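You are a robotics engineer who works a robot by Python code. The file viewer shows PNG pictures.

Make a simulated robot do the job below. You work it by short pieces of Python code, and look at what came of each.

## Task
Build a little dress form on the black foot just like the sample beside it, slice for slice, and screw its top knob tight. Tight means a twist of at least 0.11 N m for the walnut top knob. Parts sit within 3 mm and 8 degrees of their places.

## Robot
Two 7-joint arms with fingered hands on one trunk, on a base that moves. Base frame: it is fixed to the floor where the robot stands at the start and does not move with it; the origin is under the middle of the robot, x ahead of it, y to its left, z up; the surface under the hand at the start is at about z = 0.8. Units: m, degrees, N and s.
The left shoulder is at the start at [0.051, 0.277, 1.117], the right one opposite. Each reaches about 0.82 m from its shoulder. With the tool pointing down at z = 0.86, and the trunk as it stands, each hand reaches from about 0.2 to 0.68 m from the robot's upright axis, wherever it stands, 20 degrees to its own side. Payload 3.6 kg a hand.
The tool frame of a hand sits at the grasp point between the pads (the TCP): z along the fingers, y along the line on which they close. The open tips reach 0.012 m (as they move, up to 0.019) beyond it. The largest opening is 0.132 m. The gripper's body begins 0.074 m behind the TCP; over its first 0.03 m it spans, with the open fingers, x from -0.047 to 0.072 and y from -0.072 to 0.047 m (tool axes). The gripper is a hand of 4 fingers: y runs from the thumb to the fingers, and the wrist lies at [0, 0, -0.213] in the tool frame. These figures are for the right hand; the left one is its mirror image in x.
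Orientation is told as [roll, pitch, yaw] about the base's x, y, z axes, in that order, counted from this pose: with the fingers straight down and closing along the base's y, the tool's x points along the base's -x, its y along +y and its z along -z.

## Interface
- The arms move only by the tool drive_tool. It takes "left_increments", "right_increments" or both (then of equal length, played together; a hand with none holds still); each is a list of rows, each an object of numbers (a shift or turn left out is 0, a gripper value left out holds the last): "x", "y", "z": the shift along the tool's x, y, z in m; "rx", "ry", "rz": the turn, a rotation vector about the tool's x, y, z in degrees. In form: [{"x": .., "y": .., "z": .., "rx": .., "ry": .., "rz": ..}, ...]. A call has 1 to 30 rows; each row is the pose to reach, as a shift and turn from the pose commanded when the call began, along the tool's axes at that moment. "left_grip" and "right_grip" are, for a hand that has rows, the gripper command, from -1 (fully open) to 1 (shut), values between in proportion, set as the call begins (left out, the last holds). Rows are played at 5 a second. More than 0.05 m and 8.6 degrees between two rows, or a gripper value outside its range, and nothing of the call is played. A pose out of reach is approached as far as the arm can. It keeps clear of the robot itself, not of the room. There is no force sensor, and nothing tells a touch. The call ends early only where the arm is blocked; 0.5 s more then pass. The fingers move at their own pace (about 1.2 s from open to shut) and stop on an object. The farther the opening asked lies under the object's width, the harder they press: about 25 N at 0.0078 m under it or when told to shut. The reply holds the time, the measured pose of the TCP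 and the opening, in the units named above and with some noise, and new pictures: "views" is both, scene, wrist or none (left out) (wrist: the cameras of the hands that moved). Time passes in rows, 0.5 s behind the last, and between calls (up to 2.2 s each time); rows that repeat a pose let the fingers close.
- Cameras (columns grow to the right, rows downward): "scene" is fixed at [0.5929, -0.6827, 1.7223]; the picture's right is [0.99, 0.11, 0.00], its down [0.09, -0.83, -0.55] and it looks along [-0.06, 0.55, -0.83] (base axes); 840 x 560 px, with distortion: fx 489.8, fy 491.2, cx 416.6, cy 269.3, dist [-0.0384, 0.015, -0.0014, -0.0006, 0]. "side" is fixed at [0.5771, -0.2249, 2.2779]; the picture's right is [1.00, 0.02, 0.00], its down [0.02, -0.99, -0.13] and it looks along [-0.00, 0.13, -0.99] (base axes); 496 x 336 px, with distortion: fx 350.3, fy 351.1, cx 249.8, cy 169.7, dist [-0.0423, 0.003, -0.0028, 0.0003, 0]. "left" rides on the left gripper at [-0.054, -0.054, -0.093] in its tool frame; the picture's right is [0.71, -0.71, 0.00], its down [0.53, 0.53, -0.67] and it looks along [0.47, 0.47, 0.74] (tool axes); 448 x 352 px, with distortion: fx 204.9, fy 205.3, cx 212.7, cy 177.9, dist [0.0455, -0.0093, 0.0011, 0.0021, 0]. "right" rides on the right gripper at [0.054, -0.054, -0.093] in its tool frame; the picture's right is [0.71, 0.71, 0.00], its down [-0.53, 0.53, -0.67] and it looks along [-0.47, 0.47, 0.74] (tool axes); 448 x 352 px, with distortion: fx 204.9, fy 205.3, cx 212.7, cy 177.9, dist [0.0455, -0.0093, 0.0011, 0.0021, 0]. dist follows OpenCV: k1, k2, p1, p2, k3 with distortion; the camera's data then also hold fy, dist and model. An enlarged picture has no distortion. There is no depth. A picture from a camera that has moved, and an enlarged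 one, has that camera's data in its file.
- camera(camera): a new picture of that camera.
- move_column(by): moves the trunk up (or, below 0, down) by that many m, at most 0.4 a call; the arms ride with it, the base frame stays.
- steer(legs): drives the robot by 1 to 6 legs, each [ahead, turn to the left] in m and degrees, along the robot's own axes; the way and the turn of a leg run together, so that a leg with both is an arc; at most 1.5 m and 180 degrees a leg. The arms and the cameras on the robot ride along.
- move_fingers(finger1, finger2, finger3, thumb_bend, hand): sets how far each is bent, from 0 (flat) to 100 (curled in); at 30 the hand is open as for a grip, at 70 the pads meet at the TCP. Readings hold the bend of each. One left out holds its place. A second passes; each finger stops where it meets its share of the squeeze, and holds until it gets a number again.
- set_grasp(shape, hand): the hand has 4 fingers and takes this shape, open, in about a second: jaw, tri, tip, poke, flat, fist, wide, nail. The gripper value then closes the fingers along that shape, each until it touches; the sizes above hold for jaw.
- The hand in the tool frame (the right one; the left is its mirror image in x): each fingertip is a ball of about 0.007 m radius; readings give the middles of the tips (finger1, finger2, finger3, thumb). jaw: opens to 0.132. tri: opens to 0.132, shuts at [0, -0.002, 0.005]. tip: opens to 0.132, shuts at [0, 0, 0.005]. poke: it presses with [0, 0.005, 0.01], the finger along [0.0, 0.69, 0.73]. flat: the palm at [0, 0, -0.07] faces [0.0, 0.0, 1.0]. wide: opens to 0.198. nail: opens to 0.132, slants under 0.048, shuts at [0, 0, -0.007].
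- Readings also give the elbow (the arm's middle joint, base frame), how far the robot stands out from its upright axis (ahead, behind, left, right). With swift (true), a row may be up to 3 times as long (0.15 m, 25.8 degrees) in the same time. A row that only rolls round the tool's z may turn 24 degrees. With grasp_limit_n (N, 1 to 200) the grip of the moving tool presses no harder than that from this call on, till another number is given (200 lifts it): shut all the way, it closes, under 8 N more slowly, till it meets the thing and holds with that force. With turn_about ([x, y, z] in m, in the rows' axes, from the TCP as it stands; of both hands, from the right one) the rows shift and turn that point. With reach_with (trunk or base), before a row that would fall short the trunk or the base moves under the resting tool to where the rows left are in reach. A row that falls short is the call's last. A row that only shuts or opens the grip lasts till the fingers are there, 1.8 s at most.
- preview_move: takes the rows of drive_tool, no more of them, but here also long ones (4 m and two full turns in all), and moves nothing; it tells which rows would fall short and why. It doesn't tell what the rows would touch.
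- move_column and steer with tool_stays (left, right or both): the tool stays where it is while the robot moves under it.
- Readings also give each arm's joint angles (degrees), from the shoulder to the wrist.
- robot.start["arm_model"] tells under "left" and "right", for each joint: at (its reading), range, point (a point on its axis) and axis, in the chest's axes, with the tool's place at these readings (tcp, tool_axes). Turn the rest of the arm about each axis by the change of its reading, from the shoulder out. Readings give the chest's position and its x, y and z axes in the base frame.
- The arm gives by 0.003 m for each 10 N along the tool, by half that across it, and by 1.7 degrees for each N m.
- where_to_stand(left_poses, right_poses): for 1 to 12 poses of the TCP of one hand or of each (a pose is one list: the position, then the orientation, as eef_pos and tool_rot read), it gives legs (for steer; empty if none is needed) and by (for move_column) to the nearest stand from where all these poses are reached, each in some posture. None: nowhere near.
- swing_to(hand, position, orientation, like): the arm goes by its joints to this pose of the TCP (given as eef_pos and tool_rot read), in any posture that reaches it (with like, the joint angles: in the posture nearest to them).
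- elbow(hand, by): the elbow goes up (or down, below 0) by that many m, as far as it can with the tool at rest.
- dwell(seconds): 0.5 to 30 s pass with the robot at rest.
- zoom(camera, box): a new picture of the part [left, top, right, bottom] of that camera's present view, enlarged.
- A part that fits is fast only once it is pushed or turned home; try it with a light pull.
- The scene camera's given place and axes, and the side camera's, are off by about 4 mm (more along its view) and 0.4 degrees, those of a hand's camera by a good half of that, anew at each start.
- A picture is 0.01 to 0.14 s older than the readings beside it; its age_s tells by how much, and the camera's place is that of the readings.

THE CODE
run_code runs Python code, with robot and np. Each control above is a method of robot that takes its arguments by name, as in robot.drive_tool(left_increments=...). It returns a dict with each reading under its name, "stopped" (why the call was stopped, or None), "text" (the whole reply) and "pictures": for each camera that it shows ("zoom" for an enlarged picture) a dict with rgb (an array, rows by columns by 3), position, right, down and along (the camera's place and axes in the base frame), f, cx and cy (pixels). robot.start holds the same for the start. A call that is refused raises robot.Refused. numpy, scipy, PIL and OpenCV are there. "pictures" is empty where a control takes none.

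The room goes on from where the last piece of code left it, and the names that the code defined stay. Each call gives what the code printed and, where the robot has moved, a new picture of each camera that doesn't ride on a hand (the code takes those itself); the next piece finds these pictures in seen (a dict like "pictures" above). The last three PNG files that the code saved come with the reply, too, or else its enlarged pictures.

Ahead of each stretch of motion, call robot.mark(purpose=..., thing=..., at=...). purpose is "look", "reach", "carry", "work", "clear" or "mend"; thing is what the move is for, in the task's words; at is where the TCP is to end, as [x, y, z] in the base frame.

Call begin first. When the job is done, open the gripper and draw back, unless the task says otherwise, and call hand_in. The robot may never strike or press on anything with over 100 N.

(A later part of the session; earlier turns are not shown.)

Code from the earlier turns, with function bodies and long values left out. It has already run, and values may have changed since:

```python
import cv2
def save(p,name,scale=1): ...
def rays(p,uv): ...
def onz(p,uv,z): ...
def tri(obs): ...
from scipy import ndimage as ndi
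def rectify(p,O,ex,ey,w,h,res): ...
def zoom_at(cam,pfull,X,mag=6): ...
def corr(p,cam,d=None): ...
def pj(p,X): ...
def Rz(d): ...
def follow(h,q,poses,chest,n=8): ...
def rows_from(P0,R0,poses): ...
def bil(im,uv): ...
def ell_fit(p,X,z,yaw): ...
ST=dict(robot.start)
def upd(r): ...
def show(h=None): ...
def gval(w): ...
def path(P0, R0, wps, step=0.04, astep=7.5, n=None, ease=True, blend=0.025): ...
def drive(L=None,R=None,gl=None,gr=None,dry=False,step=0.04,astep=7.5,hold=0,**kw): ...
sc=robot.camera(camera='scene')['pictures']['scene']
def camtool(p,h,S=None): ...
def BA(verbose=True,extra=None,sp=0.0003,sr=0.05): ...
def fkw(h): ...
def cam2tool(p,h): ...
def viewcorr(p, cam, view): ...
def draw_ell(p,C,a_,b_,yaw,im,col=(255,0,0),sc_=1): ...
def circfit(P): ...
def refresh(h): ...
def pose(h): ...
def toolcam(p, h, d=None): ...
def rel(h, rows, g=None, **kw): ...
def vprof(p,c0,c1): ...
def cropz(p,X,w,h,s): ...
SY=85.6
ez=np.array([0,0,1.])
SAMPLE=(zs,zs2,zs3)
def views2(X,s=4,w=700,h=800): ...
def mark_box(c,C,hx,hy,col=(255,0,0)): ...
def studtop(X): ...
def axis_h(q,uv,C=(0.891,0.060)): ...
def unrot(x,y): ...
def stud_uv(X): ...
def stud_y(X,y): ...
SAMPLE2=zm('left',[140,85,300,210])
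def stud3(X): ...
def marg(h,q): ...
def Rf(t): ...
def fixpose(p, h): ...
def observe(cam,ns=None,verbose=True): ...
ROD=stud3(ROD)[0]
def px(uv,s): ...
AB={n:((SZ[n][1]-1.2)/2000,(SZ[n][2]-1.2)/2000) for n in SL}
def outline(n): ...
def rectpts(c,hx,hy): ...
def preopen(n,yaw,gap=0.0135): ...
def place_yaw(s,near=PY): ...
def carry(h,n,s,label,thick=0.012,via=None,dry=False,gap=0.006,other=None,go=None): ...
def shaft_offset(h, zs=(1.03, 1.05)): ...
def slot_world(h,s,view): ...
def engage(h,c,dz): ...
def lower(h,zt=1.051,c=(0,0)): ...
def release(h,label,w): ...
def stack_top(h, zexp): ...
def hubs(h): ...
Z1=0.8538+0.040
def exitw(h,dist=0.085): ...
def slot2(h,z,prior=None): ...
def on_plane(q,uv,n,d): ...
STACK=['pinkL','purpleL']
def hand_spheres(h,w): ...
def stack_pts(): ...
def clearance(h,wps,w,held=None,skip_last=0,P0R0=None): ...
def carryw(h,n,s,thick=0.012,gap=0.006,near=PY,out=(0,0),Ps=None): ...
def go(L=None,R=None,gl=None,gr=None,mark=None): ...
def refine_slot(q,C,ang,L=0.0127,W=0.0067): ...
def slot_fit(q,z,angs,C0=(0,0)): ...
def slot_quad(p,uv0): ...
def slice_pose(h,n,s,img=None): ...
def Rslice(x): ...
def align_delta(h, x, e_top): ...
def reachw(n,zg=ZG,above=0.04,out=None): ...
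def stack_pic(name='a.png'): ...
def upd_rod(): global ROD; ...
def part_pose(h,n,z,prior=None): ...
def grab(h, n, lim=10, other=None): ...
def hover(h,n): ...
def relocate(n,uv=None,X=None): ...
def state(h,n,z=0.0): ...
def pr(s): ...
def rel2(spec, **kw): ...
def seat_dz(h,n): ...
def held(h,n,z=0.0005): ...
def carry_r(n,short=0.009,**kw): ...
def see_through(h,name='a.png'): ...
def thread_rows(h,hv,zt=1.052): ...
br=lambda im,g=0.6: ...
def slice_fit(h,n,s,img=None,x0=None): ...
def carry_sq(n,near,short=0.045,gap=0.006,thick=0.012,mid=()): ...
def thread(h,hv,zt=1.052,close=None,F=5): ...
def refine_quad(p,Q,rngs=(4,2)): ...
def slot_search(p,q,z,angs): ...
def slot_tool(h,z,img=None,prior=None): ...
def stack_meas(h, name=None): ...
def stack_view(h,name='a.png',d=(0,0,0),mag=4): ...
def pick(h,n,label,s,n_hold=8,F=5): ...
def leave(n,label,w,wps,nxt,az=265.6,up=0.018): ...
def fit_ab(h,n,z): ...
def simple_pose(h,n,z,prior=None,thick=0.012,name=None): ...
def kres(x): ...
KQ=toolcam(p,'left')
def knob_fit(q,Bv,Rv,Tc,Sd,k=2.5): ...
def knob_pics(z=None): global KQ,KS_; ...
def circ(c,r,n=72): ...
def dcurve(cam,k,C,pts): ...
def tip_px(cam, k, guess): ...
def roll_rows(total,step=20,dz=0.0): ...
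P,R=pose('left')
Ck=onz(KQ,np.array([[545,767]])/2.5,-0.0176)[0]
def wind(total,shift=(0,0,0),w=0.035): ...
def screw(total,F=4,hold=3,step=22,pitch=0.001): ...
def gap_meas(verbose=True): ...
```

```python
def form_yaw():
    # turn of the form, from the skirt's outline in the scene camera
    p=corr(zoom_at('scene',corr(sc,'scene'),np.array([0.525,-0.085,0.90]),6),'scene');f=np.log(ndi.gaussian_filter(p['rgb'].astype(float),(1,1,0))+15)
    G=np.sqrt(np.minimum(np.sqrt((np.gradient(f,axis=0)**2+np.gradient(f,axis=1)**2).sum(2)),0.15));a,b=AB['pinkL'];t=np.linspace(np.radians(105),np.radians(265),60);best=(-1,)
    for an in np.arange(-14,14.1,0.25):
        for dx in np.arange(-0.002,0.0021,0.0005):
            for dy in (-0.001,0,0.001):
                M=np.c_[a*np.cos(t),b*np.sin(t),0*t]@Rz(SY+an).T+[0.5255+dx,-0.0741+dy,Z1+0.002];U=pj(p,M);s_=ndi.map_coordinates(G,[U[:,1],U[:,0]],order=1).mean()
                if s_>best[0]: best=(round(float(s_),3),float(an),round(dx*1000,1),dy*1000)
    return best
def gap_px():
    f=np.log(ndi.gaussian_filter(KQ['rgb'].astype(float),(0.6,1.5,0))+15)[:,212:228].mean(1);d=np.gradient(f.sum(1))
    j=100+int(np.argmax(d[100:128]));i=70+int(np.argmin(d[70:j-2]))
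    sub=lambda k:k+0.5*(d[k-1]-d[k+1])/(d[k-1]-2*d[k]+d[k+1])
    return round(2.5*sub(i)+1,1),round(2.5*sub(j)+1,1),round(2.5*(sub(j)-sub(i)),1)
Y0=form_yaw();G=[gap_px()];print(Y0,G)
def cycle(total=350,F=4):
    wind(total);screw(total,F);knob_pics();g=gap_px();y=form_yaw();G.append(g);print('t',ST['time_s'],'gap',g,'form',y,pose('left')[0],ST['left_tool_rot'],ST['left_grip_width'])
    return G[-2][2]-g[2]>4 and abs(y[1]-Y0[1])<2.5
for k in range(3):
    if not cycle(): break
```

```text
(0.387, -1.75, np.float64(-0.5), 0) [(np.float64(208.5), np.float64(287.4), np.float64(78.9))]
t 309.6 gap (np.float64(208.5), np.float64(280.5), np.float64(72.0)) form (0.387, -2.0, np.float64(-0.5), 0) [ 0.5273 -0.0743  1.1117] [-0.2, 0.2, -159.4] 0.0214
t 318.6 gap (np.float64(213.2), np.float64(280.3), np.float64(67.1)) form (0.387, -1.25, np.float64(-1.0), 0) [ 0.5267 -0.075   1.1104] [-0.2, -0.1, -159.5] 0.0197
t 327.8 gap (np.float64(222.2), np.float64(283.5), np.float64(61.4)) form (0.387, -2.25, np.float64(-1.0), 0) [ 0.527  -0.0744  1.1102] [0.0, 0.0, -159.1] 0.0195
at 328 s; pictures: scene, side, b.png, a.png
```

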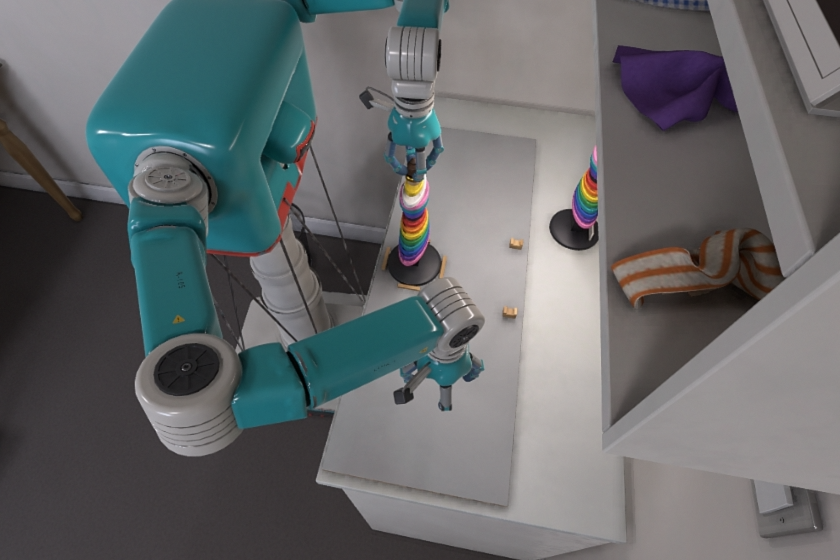

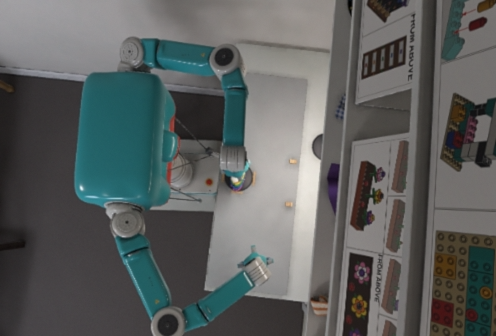

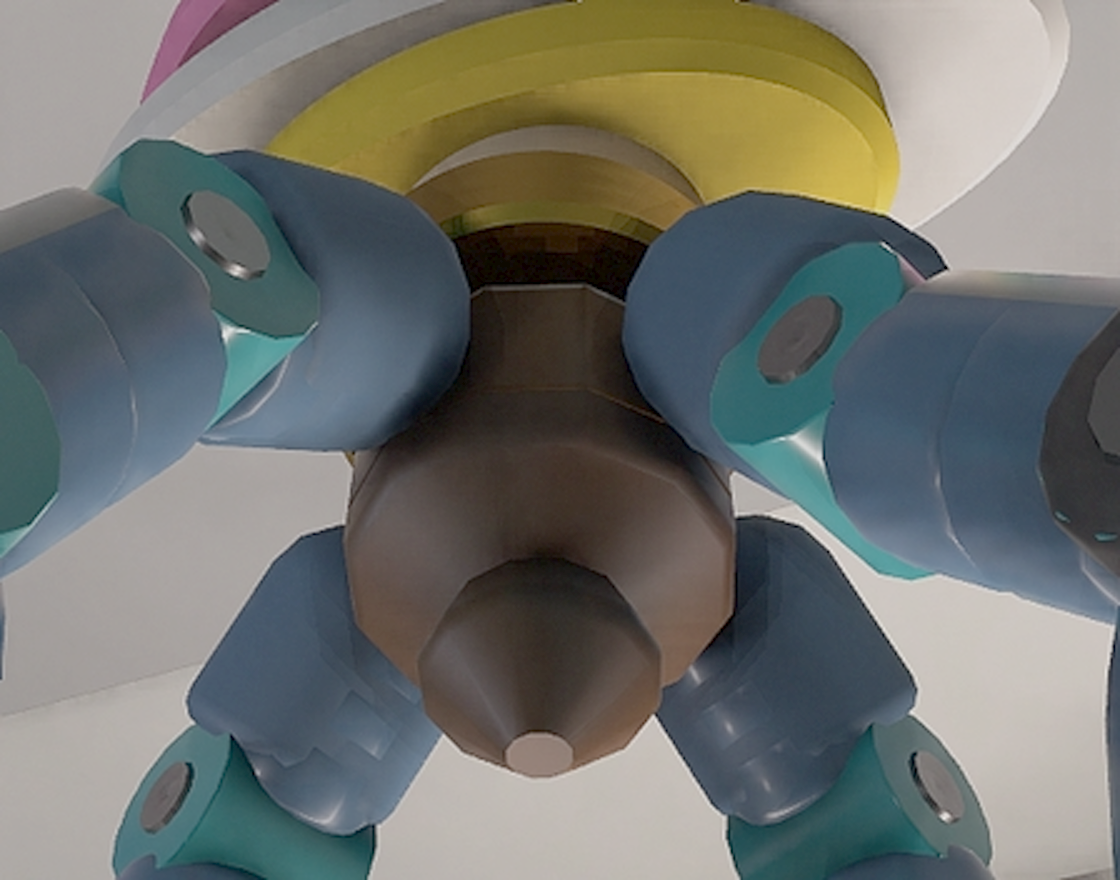

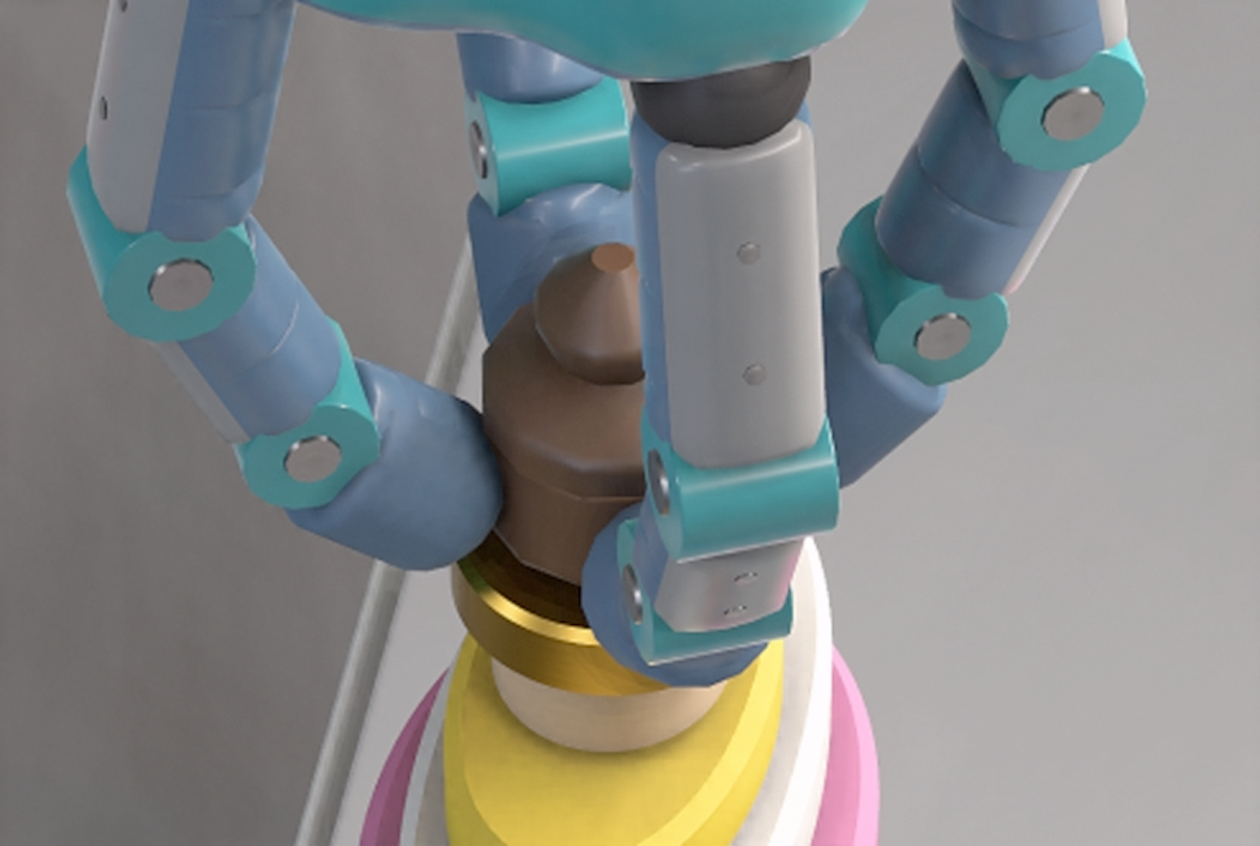

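```python
def gap_px():
    f=np.log(ndi.gaussian_filter(KQ['rgb'].astype(float),(0.6,1.5,0))+15)[:,212:228].mean(1);d=np.gradient(f.sum(1))
    j=104+int(np.argmax(d[104:124]));i=j-34+int(np.argmin(d[j-34:j-3]))
    sub=lambda k:k+0.5*(d[k-1]-d[k+1])/(d[k-1]-2*d[k]+d[k+1])
    return tuple(round(float(v),1) for v in (2.5*sub(i)+1,2.5*sub(j)+1,2.5*(sub(j)-sub(i))))
print(gap_px())
for k in range(3):
    if not cycle(): break
```

```text
(222.2, 283.5, 61.4)
t 336.8 gap (234.4, 293.2, 58.8) form (0.387, -2.75, np.float64(-1.0), 0) [ 0.5264 -0.0731  1.1078] [0.0, -0.2, -159.1] 0.0207
at 337 s; pictures: scene, side, b.png, a.png
```

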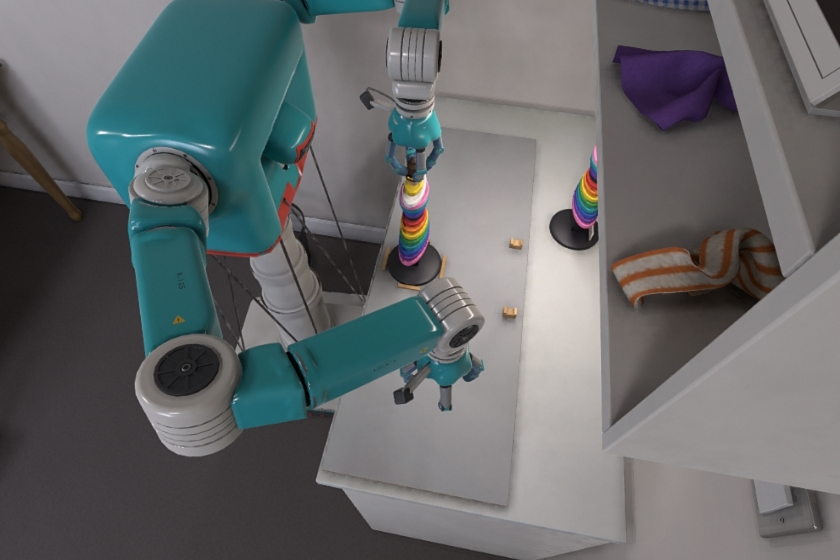

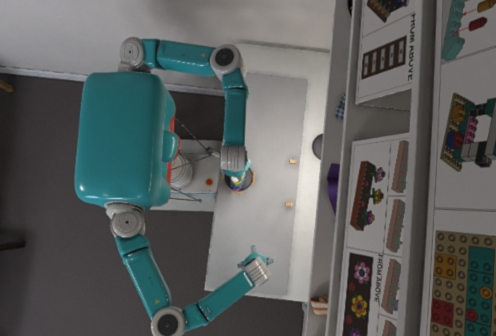

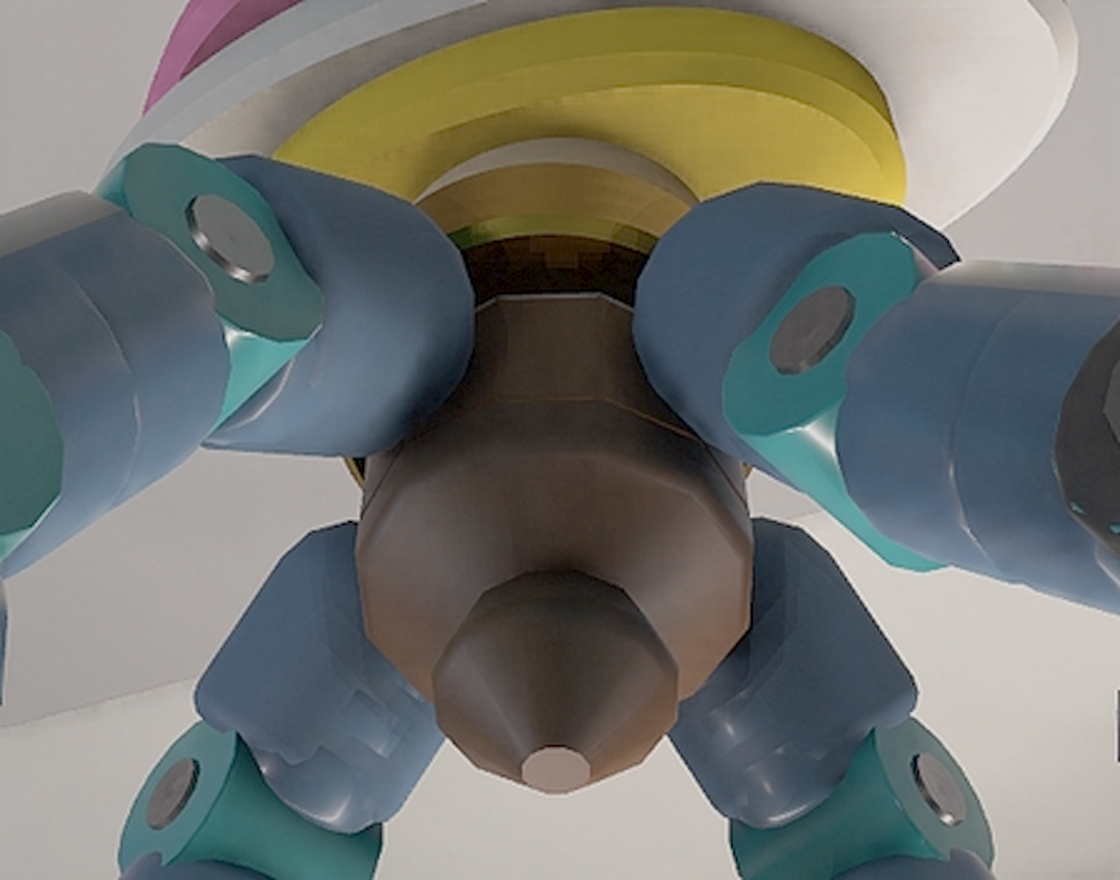

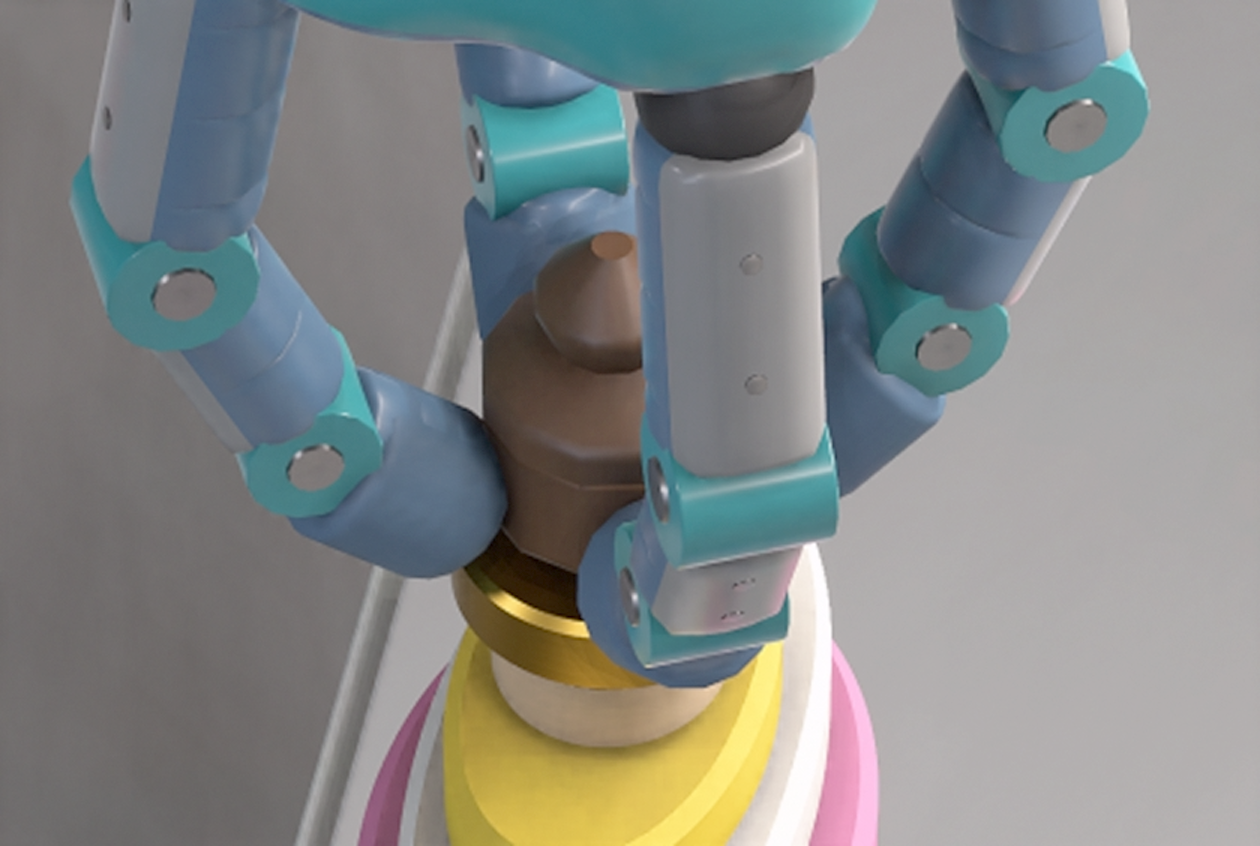

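```python
P,R=pose('left');KW=dict(KQ);KW['position']=P+R@KQ['position']
for k in('right','down','along'):KW[k]=R@KQ[k]
tip,e=tri([(KS_,(np.array([[612,245]])-0.25)/1.5),(KW,(np.array([[556,769]])-0.75)/2.5)]);print('tip',tip,e,P)
for z in (1.126,1.128,1.130): print(z,onz(KS_,(np.array([[612,245]])-0.25)/1.5,z)[0],onz(KW,(np.array([[556,769]])-0.75)/2.5,z)[0])
def at_r(cam,k,uv,C,r):
    v=rays(cam,(np.array([uv])-(k-1)/2)/k)[0];o=cam['position'];a=v[:2]@v[:2];b=2*v[:2]@(o[:2]-C);c=(o[:2]-C)@(o[:2]-C)-r*r;t=(-b-np.sqrt(b*b-4*a*c))/(2*a);return (o+t*v)[2]
Cs=onz(KS_,(np.array([[612,245]])-0.25)/1.5,tip[2])[0][:2];Cl=onz(KW,(np.array([[556,769]])-0.75)/2.5,tip[2])[0][:2]
print('left: base',at_r(KW,2.5,(551,293.2),Cl,0.01256),'ring',at_r(KW,2.5,(551,401),Cl,0.01256),'collar top',[round(at_r(KW,2.5,(551,234.4),Cl,r),4) for r in(0.0145,0.015)],'collar wall top',at_r(KW,2.5,(551,215),Cl,0.016),'wall bottom',at_r(KW,2.5,(551,163),Cl,0.016))
print('scene: base',at_r(KS_,1.5,(579,573),Cs,0.013),'ring',at_r(KS_,1.5,(580,486),Cs,0.013),'collar top',[round(at_r(KS_,1.5,(580,621),Cs,r),4) for r in(0.0145,0.015)],'wall top',at_r(KS_,1.5,(580,636),Cs,0.016),'wall bottom',at_r(KS_,1.5,(600,688),Cs,0.016))
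p=corr(zoom_at('scene',corr(sc,'scene'),np.array([0.52,-0.08,1.097]),20),'scene');save(br(cv2.resize(p['rgb'],None,fx=1.3,fy=1.3,interpolation=cv2.INTER_CUBIC),0.5),'a.png')
save(br(cv2.resize(np.rot90(SAMPLE[0]['rgb'],-1)[20:150,110:220].copy(),None,fx=7,fy=7,interpolation=cv2.INTER_CUBIC),0.7),'b.png')
save(br(cv2.resize(np.rot90(SAMPLE2['rgb'],-1).copy(),None,fx=2,fy=2,interpolation=cv2.INTER_CUBIC),0.7),'c.png')
```

```text
tip [ 0.526  -0.0731  1.1282] [0. 0.] [ 0.5264 -0.0731  1.1078]
1.126 [ 0.5257 -0.0708  1.126 ] [ 0.5282 -0.0741  1.126 ]
1.128 [ 0.5259 -0.0729  1.128 ] [ 0.5262 -0.0732  1.128 ]
1.13 [ 0.5261 -0.0749  1.13  ] [ 0.5243 -0.0723  1.13  ]
left: base 1.0973265451602792 ring 1.1095429984069929 collar top [np.float64(1.0931), np.float64(1.094)] collar wall top 1.0931915787684223 wall bottom 1.0860362403376824
scene: base 1.0974817093782943 ring 1.1092596031007937 collar top [np.float64(1.0925), np.float64(1.0931)] wall top 1.0920564001903492 wall bottom 1.0851179249069791
at 337 s; pictures: a.png, b.png, c.png
```

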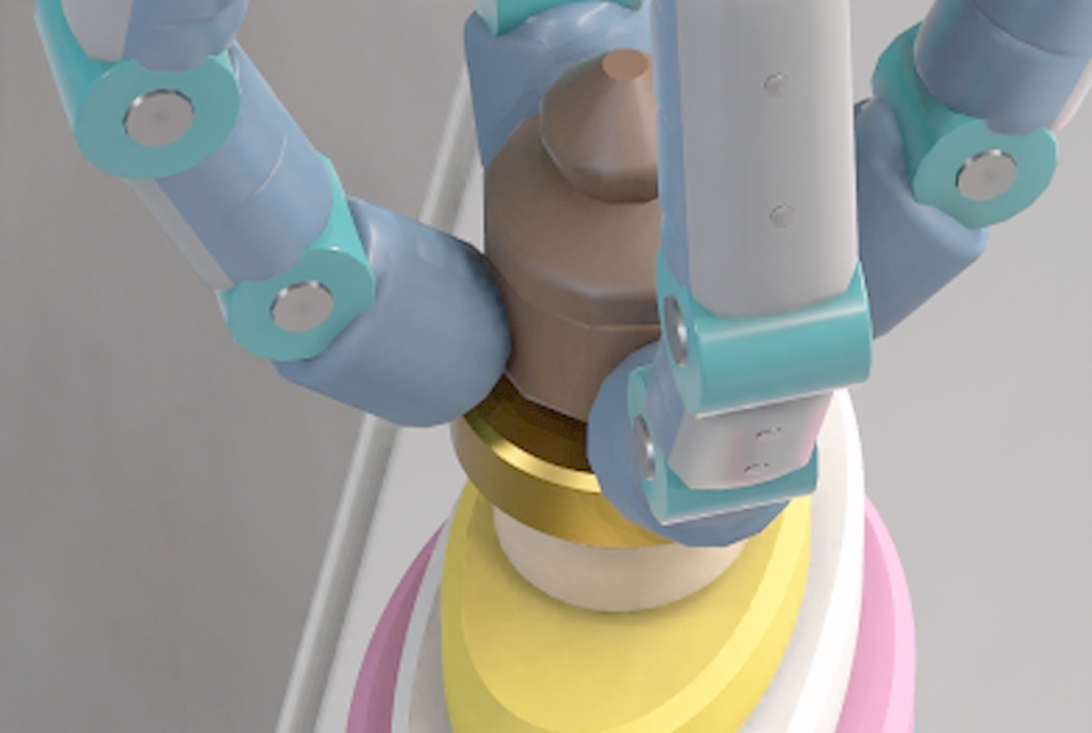

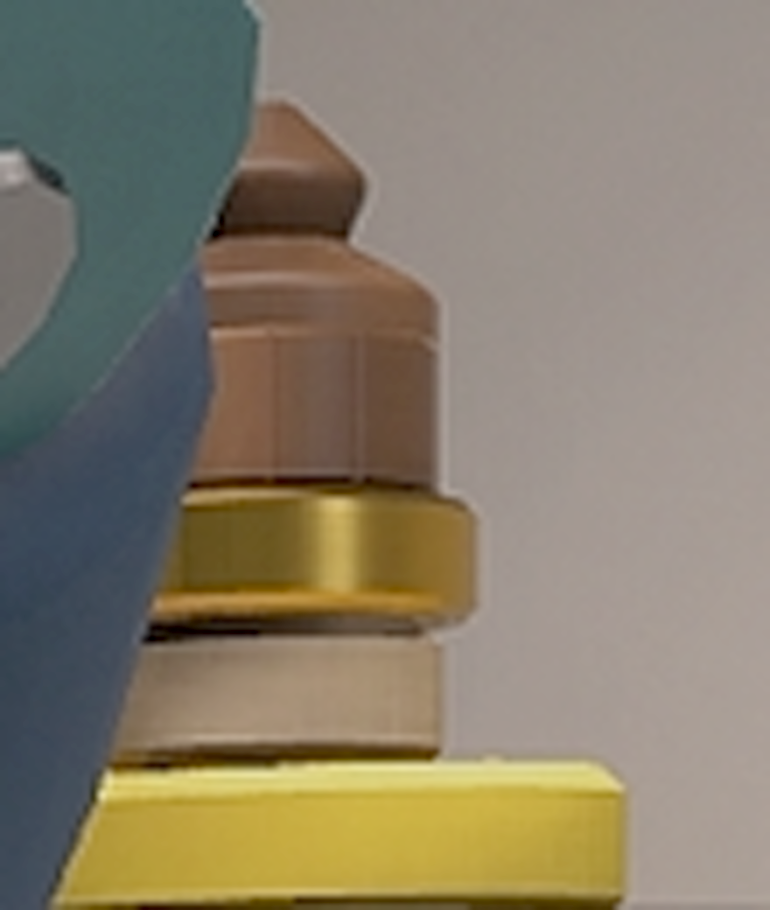

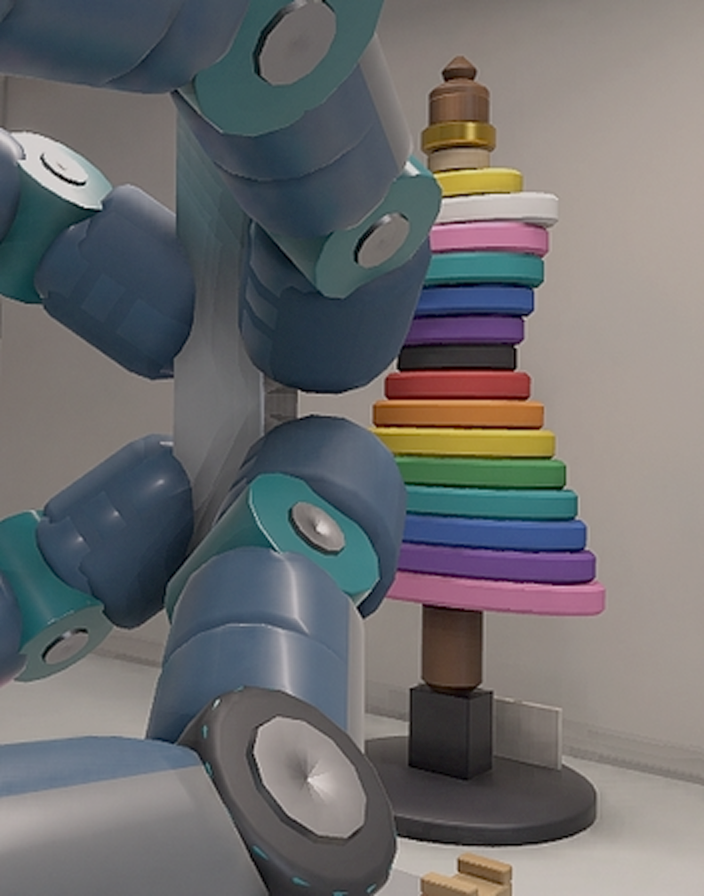

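```python
P,R=pose('left');ZC=P[2]
robot.mark(purpose='work',thing='rod',at=[float(P[0]),float(P[1]),1.05])
dz=P[2]-1.0595
rows=[dict(rz=-0.5),dict(rz=-6)]+[dict(rz=-6-84*t,z=float(dz*u_)) for t,u_ in zip((0.2,0.42,0.64,0.84,0.96,1,1),(0.1,0.28,0.48,0.68,0.85,0.95,1))]
print(robot.preview_move(left_increments=rows)['text'].split('\n')[0])
try:
    r=upd(robot.drive_tool(left_increments=rows,left_grip=gval(0.12),grasp_limit_n=12));print(r['stopped']);ZC-=dz
except robot.Refused as e: print('refused',e)
show('left');print(pose('left')[0],ZC)
p=robot.camera(camera='left')['pictures']['left'];save(br(cv2.resize(p['rgb'],None,fx=2,fy=2),0.7),'b.png')
p=corr(zoom_at('scene',corr(sc,'scene'),np.r_[ROD[:2],1.09],6),'scene');save(br(cv2.resize(p['rgb'],None,fx=1.3,fy=1.3,interpolation=cv2.INTER_CUBIC),0.7),'a.png')
```

```text
every row is in reach
refused row 3 steps farther than a row can; nothing moved
left [0.5264, -0.0729, 1.1078] [0.0, -0.2, -159.1] w 0.0207 jaw bend [64.0, 64.0, 64.0, 64.0] q [106.2, 15.6, -66.7, 82.6, -76.6, 96.8, -158.7]
t 336.8 stopped None base [0.1597, -0.0037, -0.1] chest [0.1646, -0.0004, 1.1797]
[ 0.5264 -0.0731  1.1078] 1.1078193286129463
at 337 s; pictures: scene, side, b.png, a.png
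```

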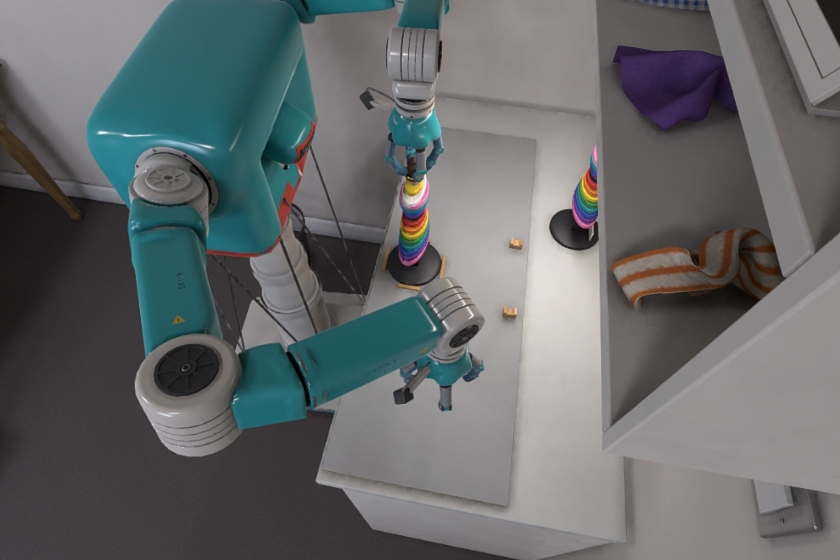

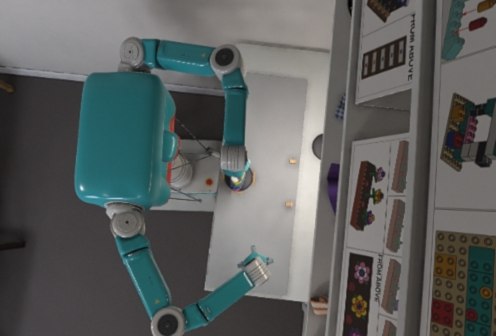

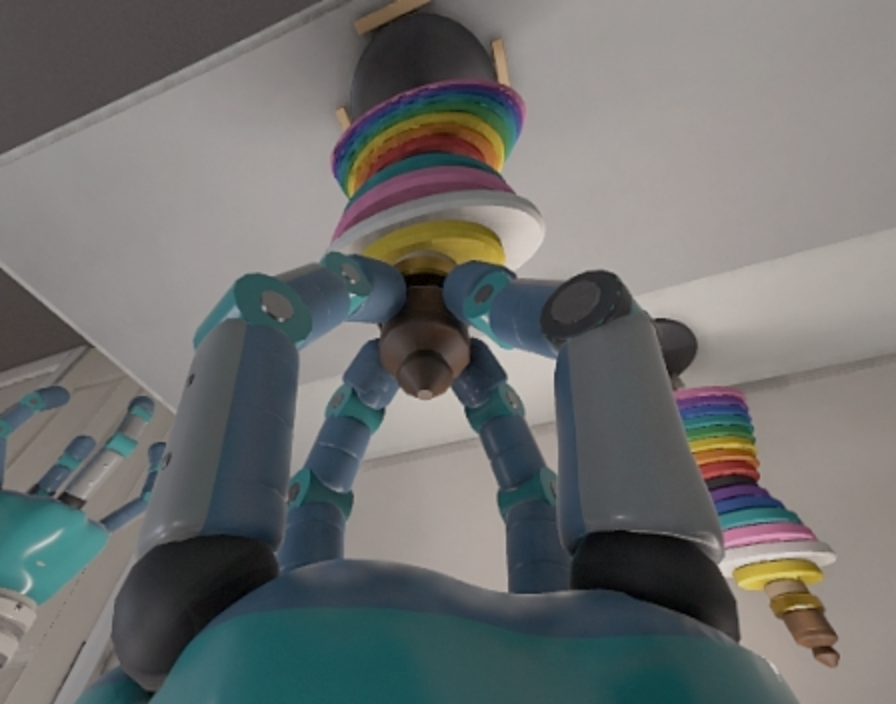

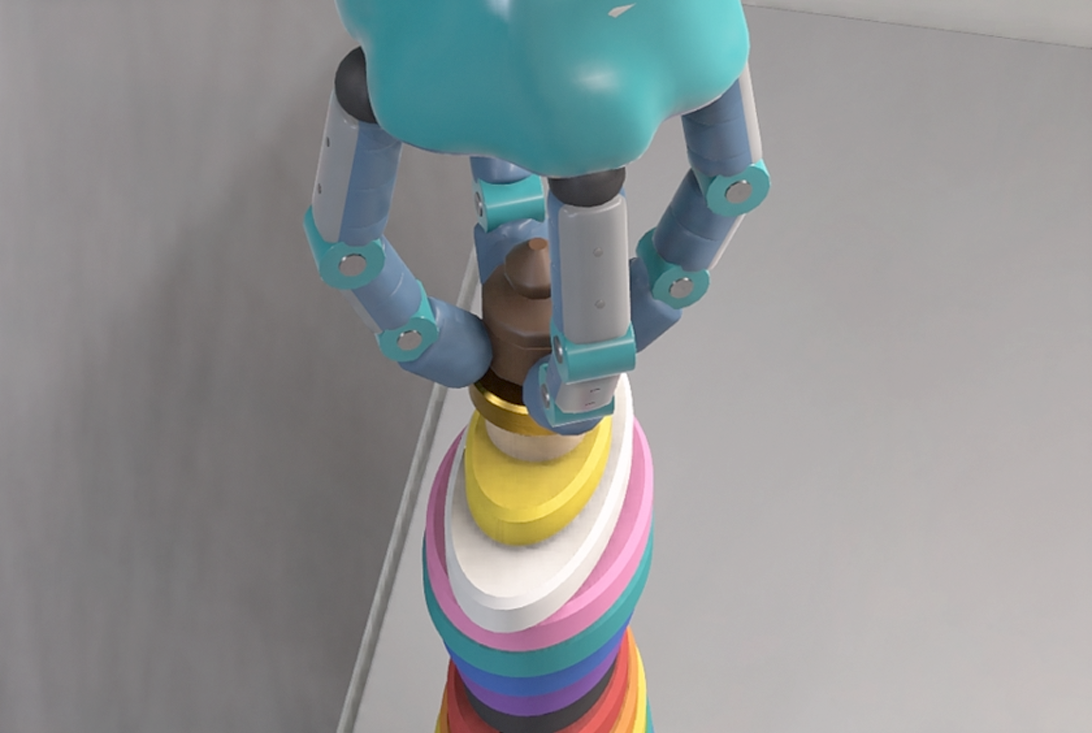

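```python
pf=corr(fixpose(robot.camera(camera='left')['pictures']['left'],'left'),'left');Cs_=np.array([0.8897,0.063])
SZ_=[corr(fixpose(zoom_at('left',pf,np.r_[Cs_,z],6),'left'),'left') for z in (1.085,1.0,0.92)]
v=np.r_[Cs_,0]-SZ_[0]['position'];v[2]=0;v/=np.linalg.norm(v);sd_=np.array([v[1],-v[0],0]);print(SZ_[0]['position'],SZ_[0]['f'])
def rect_marks(cam,C,lat,w,h,res):
    im=br(rectify(cam,C,lat,-ez,w,h,res),0.75).copy()
    for zz in np.arange(0.80,1.14,0.005):
        y=int(round((h-1)/2-(zz-C[2])/res))
        if 0<y<h: cv2.line(im,(0,y),(25,y),(255,255,0),1);cv2.putText(im,'%.3f'%zz,(28,y+4),0,0.4,(255,255,0),1)
    return im
save(rect_marks(SZ_[0],np.r_[Cs_,1.085],sd_,1000,900,0.0001),'a.png')
save(br(cv2.resize(np.rot90(SZ_[0]['rgb'],2).copy(),None,fx=2.5,fy=2.5,interpolation=cv2.INTER_CUBIC),0.75),'b.png')
save(br(cv2.resize(np.rot90(SZ_[2]['rgb'],2).copy(),None,fx=2.5,fy=2.5,interpolation=cv2.INTER_CUBIC),0.75),'c.png')
```

```text
[ 0.457  -0.0417  1.1991] 1258.8
at 337 s; pictures: a.png, b.png, c.png
```

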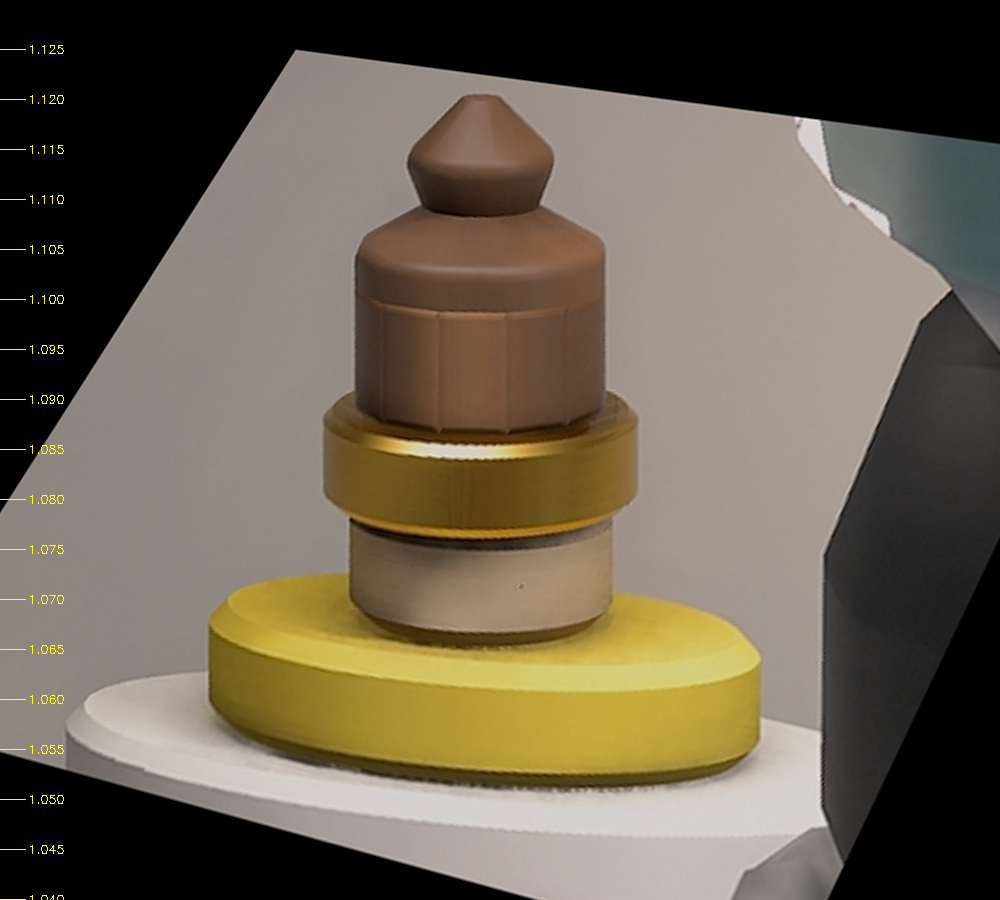

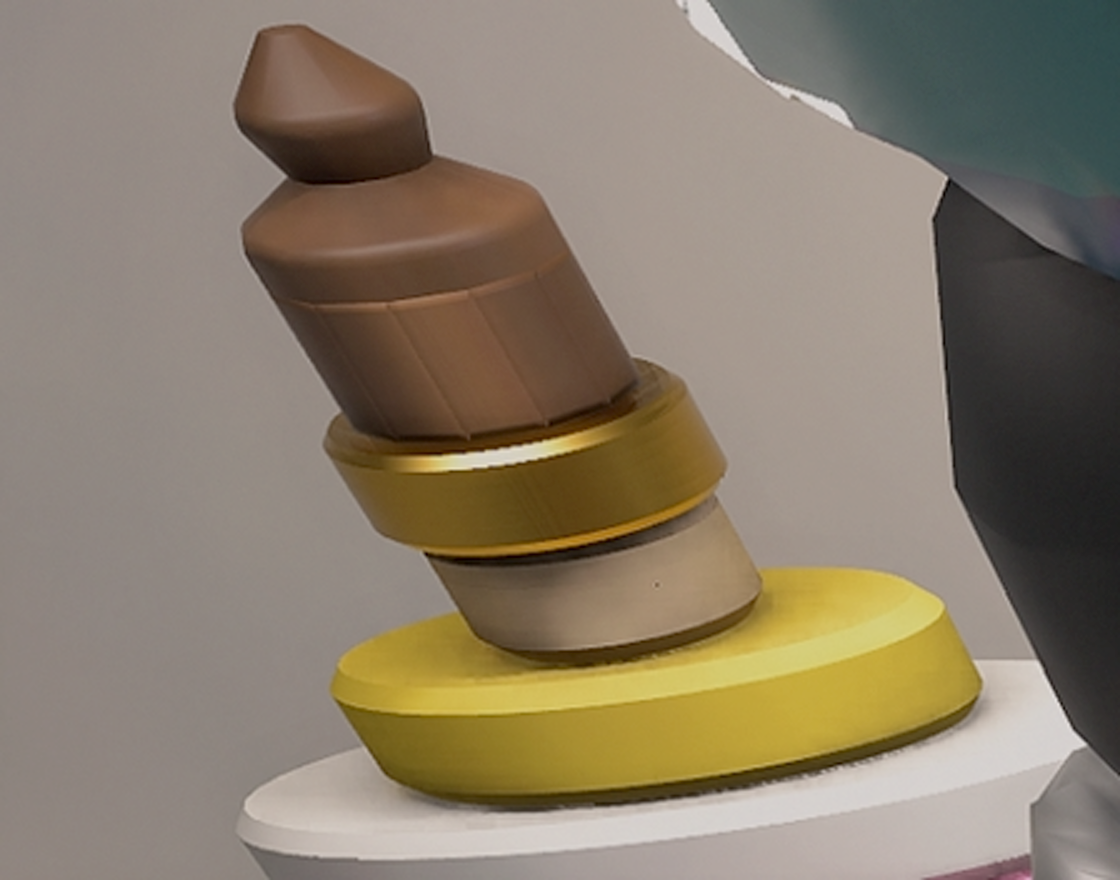

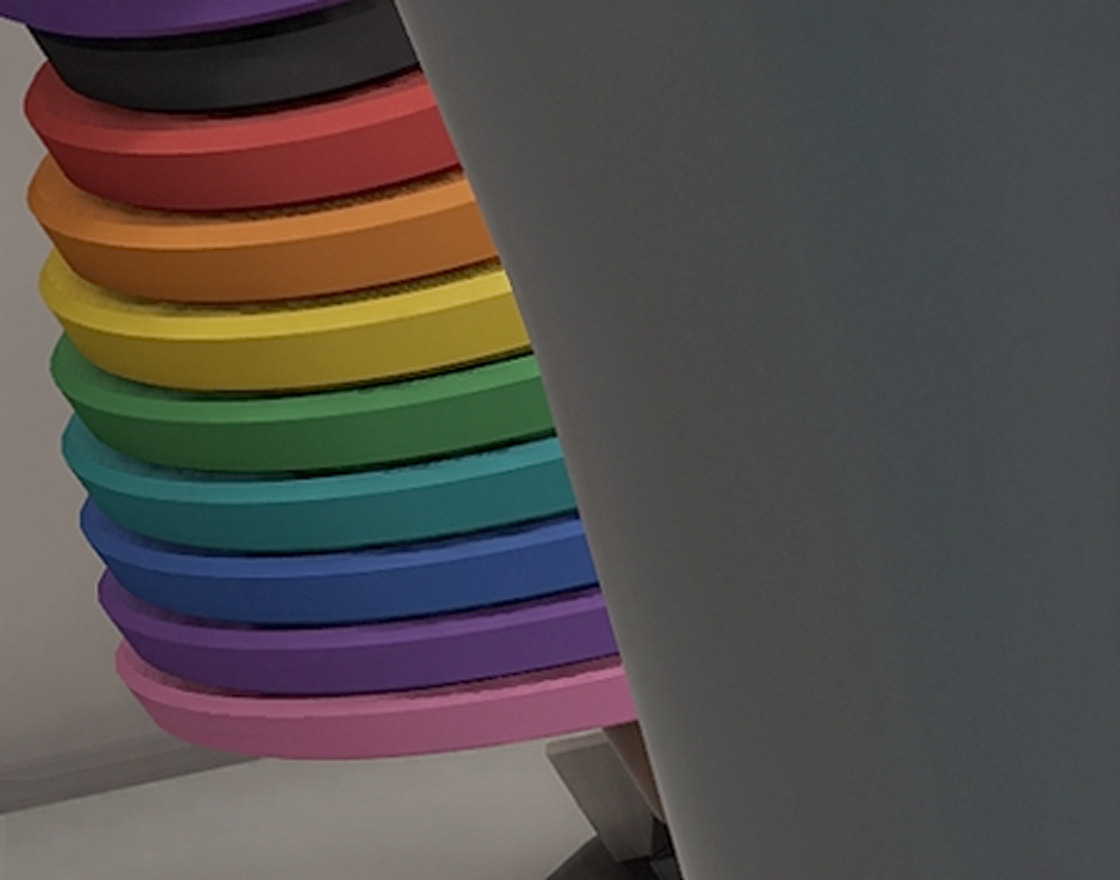

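```python
ORD=STACK[:15]
def layer_z(cam,C,n,z0,yaw=SY,rng=0.004,half=55,dxy=(0,0)):
    a,b=AB[n];C=np.array(C)+dxy;d=Rz(-yaw)[:2,:2]@(cam['position'][:2]-C);t0=np.arctan2(d[1]/b,d[0]/a)
    t=t0+np.radians(np.linspace(-half,half,70));E=np.c_[a*np.cos(t),b*np.sin(t)]@Rz(yaw)[:2,:2].T+C
    zs_=z0+np.arange(-0.016,0.0061,0.0001);X=np.dstack([np.repeat(E[None,:,0],len(zs_),0),np.repeat(E[None,:,1],len(zs_),0),np.repeat(zs_[:,None],len(t),1)])
    U=pj(cam,X.reshape(-1,3)).reshape(len(zs_),len(t),2);H,W=cam['rgb'].shape[:2];ok=((U[...,0]>2)&(U[...,0]<W-3)&(U[...,1]>2)&(U[...,1]<H-3)).all(0)
    if ok.sum()<20: return None
    I=np.dstack([ndi.map_coordinates(cam['rgb'][...,c].astype(float),[U[...,1],U[...,0]],order=1) for c in range(3)])[:,ok]
    return I[::-1].clip(0,255).astype(np.uint8),zs_[::-1]
def strip_sheet(cams,C,z1,name,yaw=SY,half=55):
    ims=[]
    for i,n in enumerate(ORD):
        z0=z1+0.012*(i+1);best=None
        for cam in cams:
            r=layer_z(cam,C,n,z0,yaw,half=half)
            if r is not None and (best is None or r[0].shape[1]>best[0].shape[1]): best=r
        im=np.zeros((442,80,3),np.uint8)
        if best is not None: im[:,:70]=br(cv2.resize(best[0],(70,442)),0.7)
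        for zz in (-0.002,-0.010):
            y=int(round((0.006-zz)/0.0001*2));cv2.line(im,(66,y),(79,y),(255,255,255),1);cv2.line(im,(0,y),(5,y),(255,255,255),1)
        ims.append(im)
    im=np.hstack(ims);save(im,name);return im
# the sample, seen level from the left hand earlier; lines mark the wall's edges for a 12 mm pitch
strip_sheet([corr(SAMPLE[0],'left'),corr(SAMPLE[1],'left')],Cs_,0.8858,'a.png',half=30)
strip_sheet(SZ_,Cs_,0.8858,'b.png',half=40)
cams=[corr(zoom_at('scene',corr(sc,'scene'),np.array([0.525,-0.10,z]),6),'scene') for z in (0.93,1.03)]
strip_sheet(cams,(0.5255,-0.0738),Z1,'c.png')
```

```text
at 337 s; pictures: a.png, b.png, c.png
```

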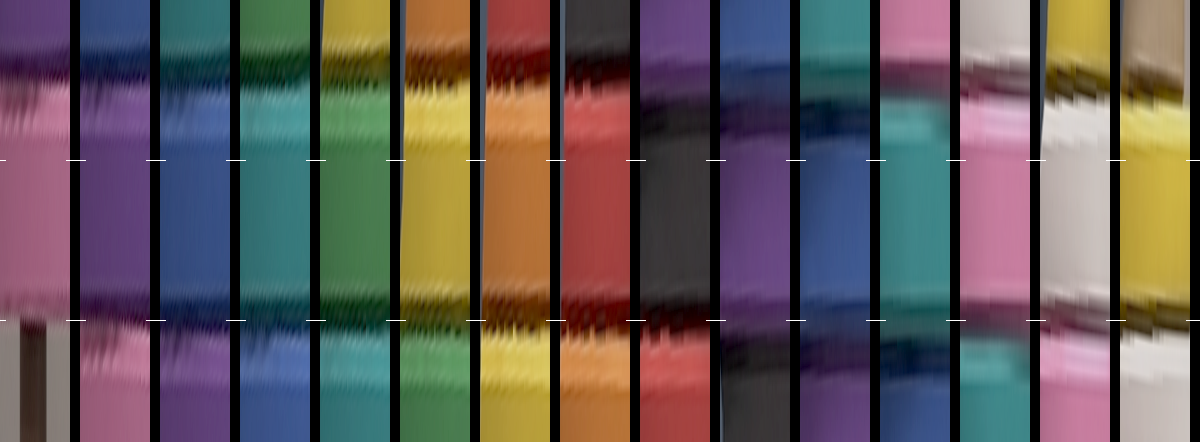

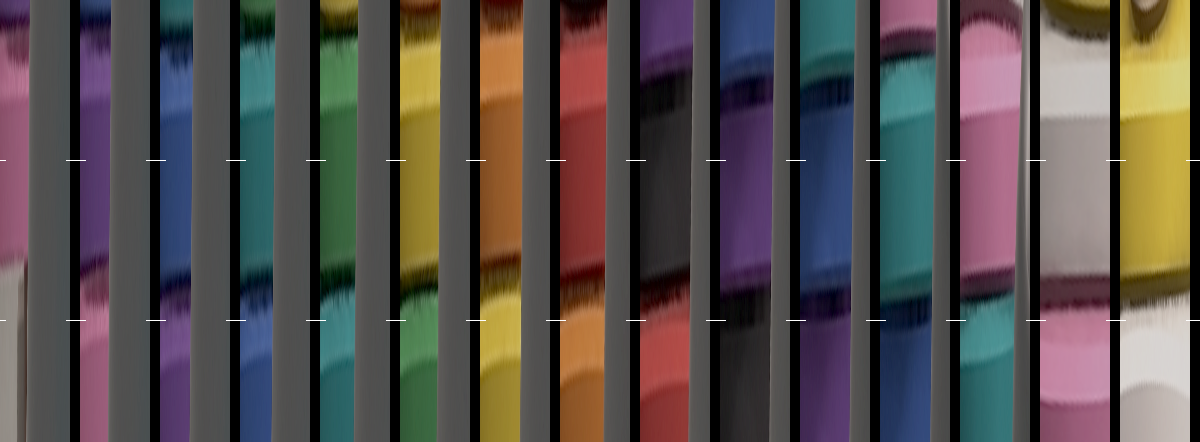

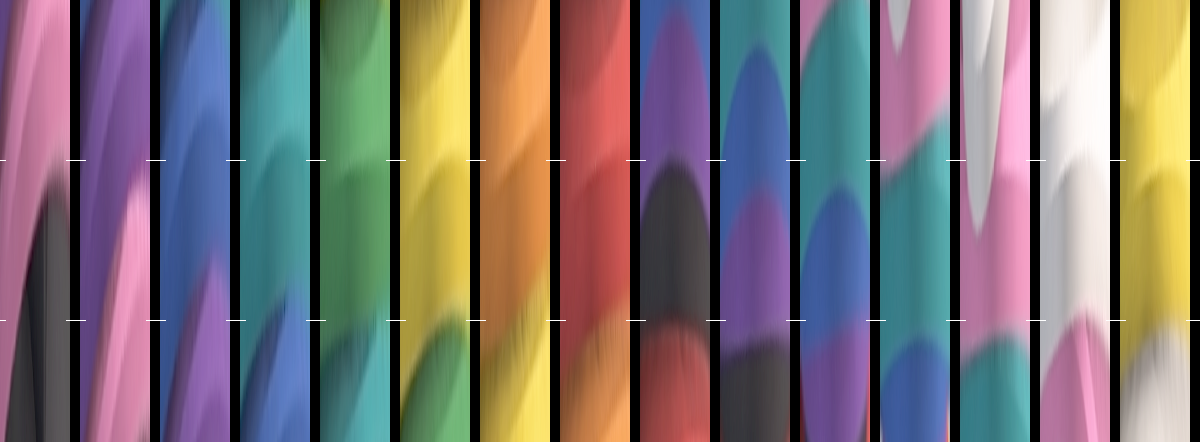

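```python
pf=corr(fixpose(robot.camera(camera='right')['pictures']['right'],'right'),'right');Cm=np.array([0.5255,-0.0738])
RZ_=[corr(fixpose(zoom_at('right',pf,np.r_[Cm,z],5),'right'),'right') for z in (0.86,0.92,0.98,1.04)]
v=np.r_[Cm,0]-RZ_[0]['position'];v[2]=0;v/=np.linalg.norm(v);sdm=np.array([v[1],-v[0],0]);print(RZ_[0]['position'])
ims=[rect_marks(z,np.r_[Cm,0.96],sdm,600,1300,0.00025) for z in RZ_];im=ims[0]
for i_ in ims[1:]: im=np.maximum(im,i_)
save(im,'a.png')
strip_sheet(RZ_,Cm,Z1,'b.png',half=40)
save(cv2.resize(np.rot90(pf['rgb'],2).copy(),None,fx=2,fy=2),'c.png')
```

```text
[ 0.5592 -0.4592  1.0703]
at 337 s; pictures: a.png, b.png, c.png
```

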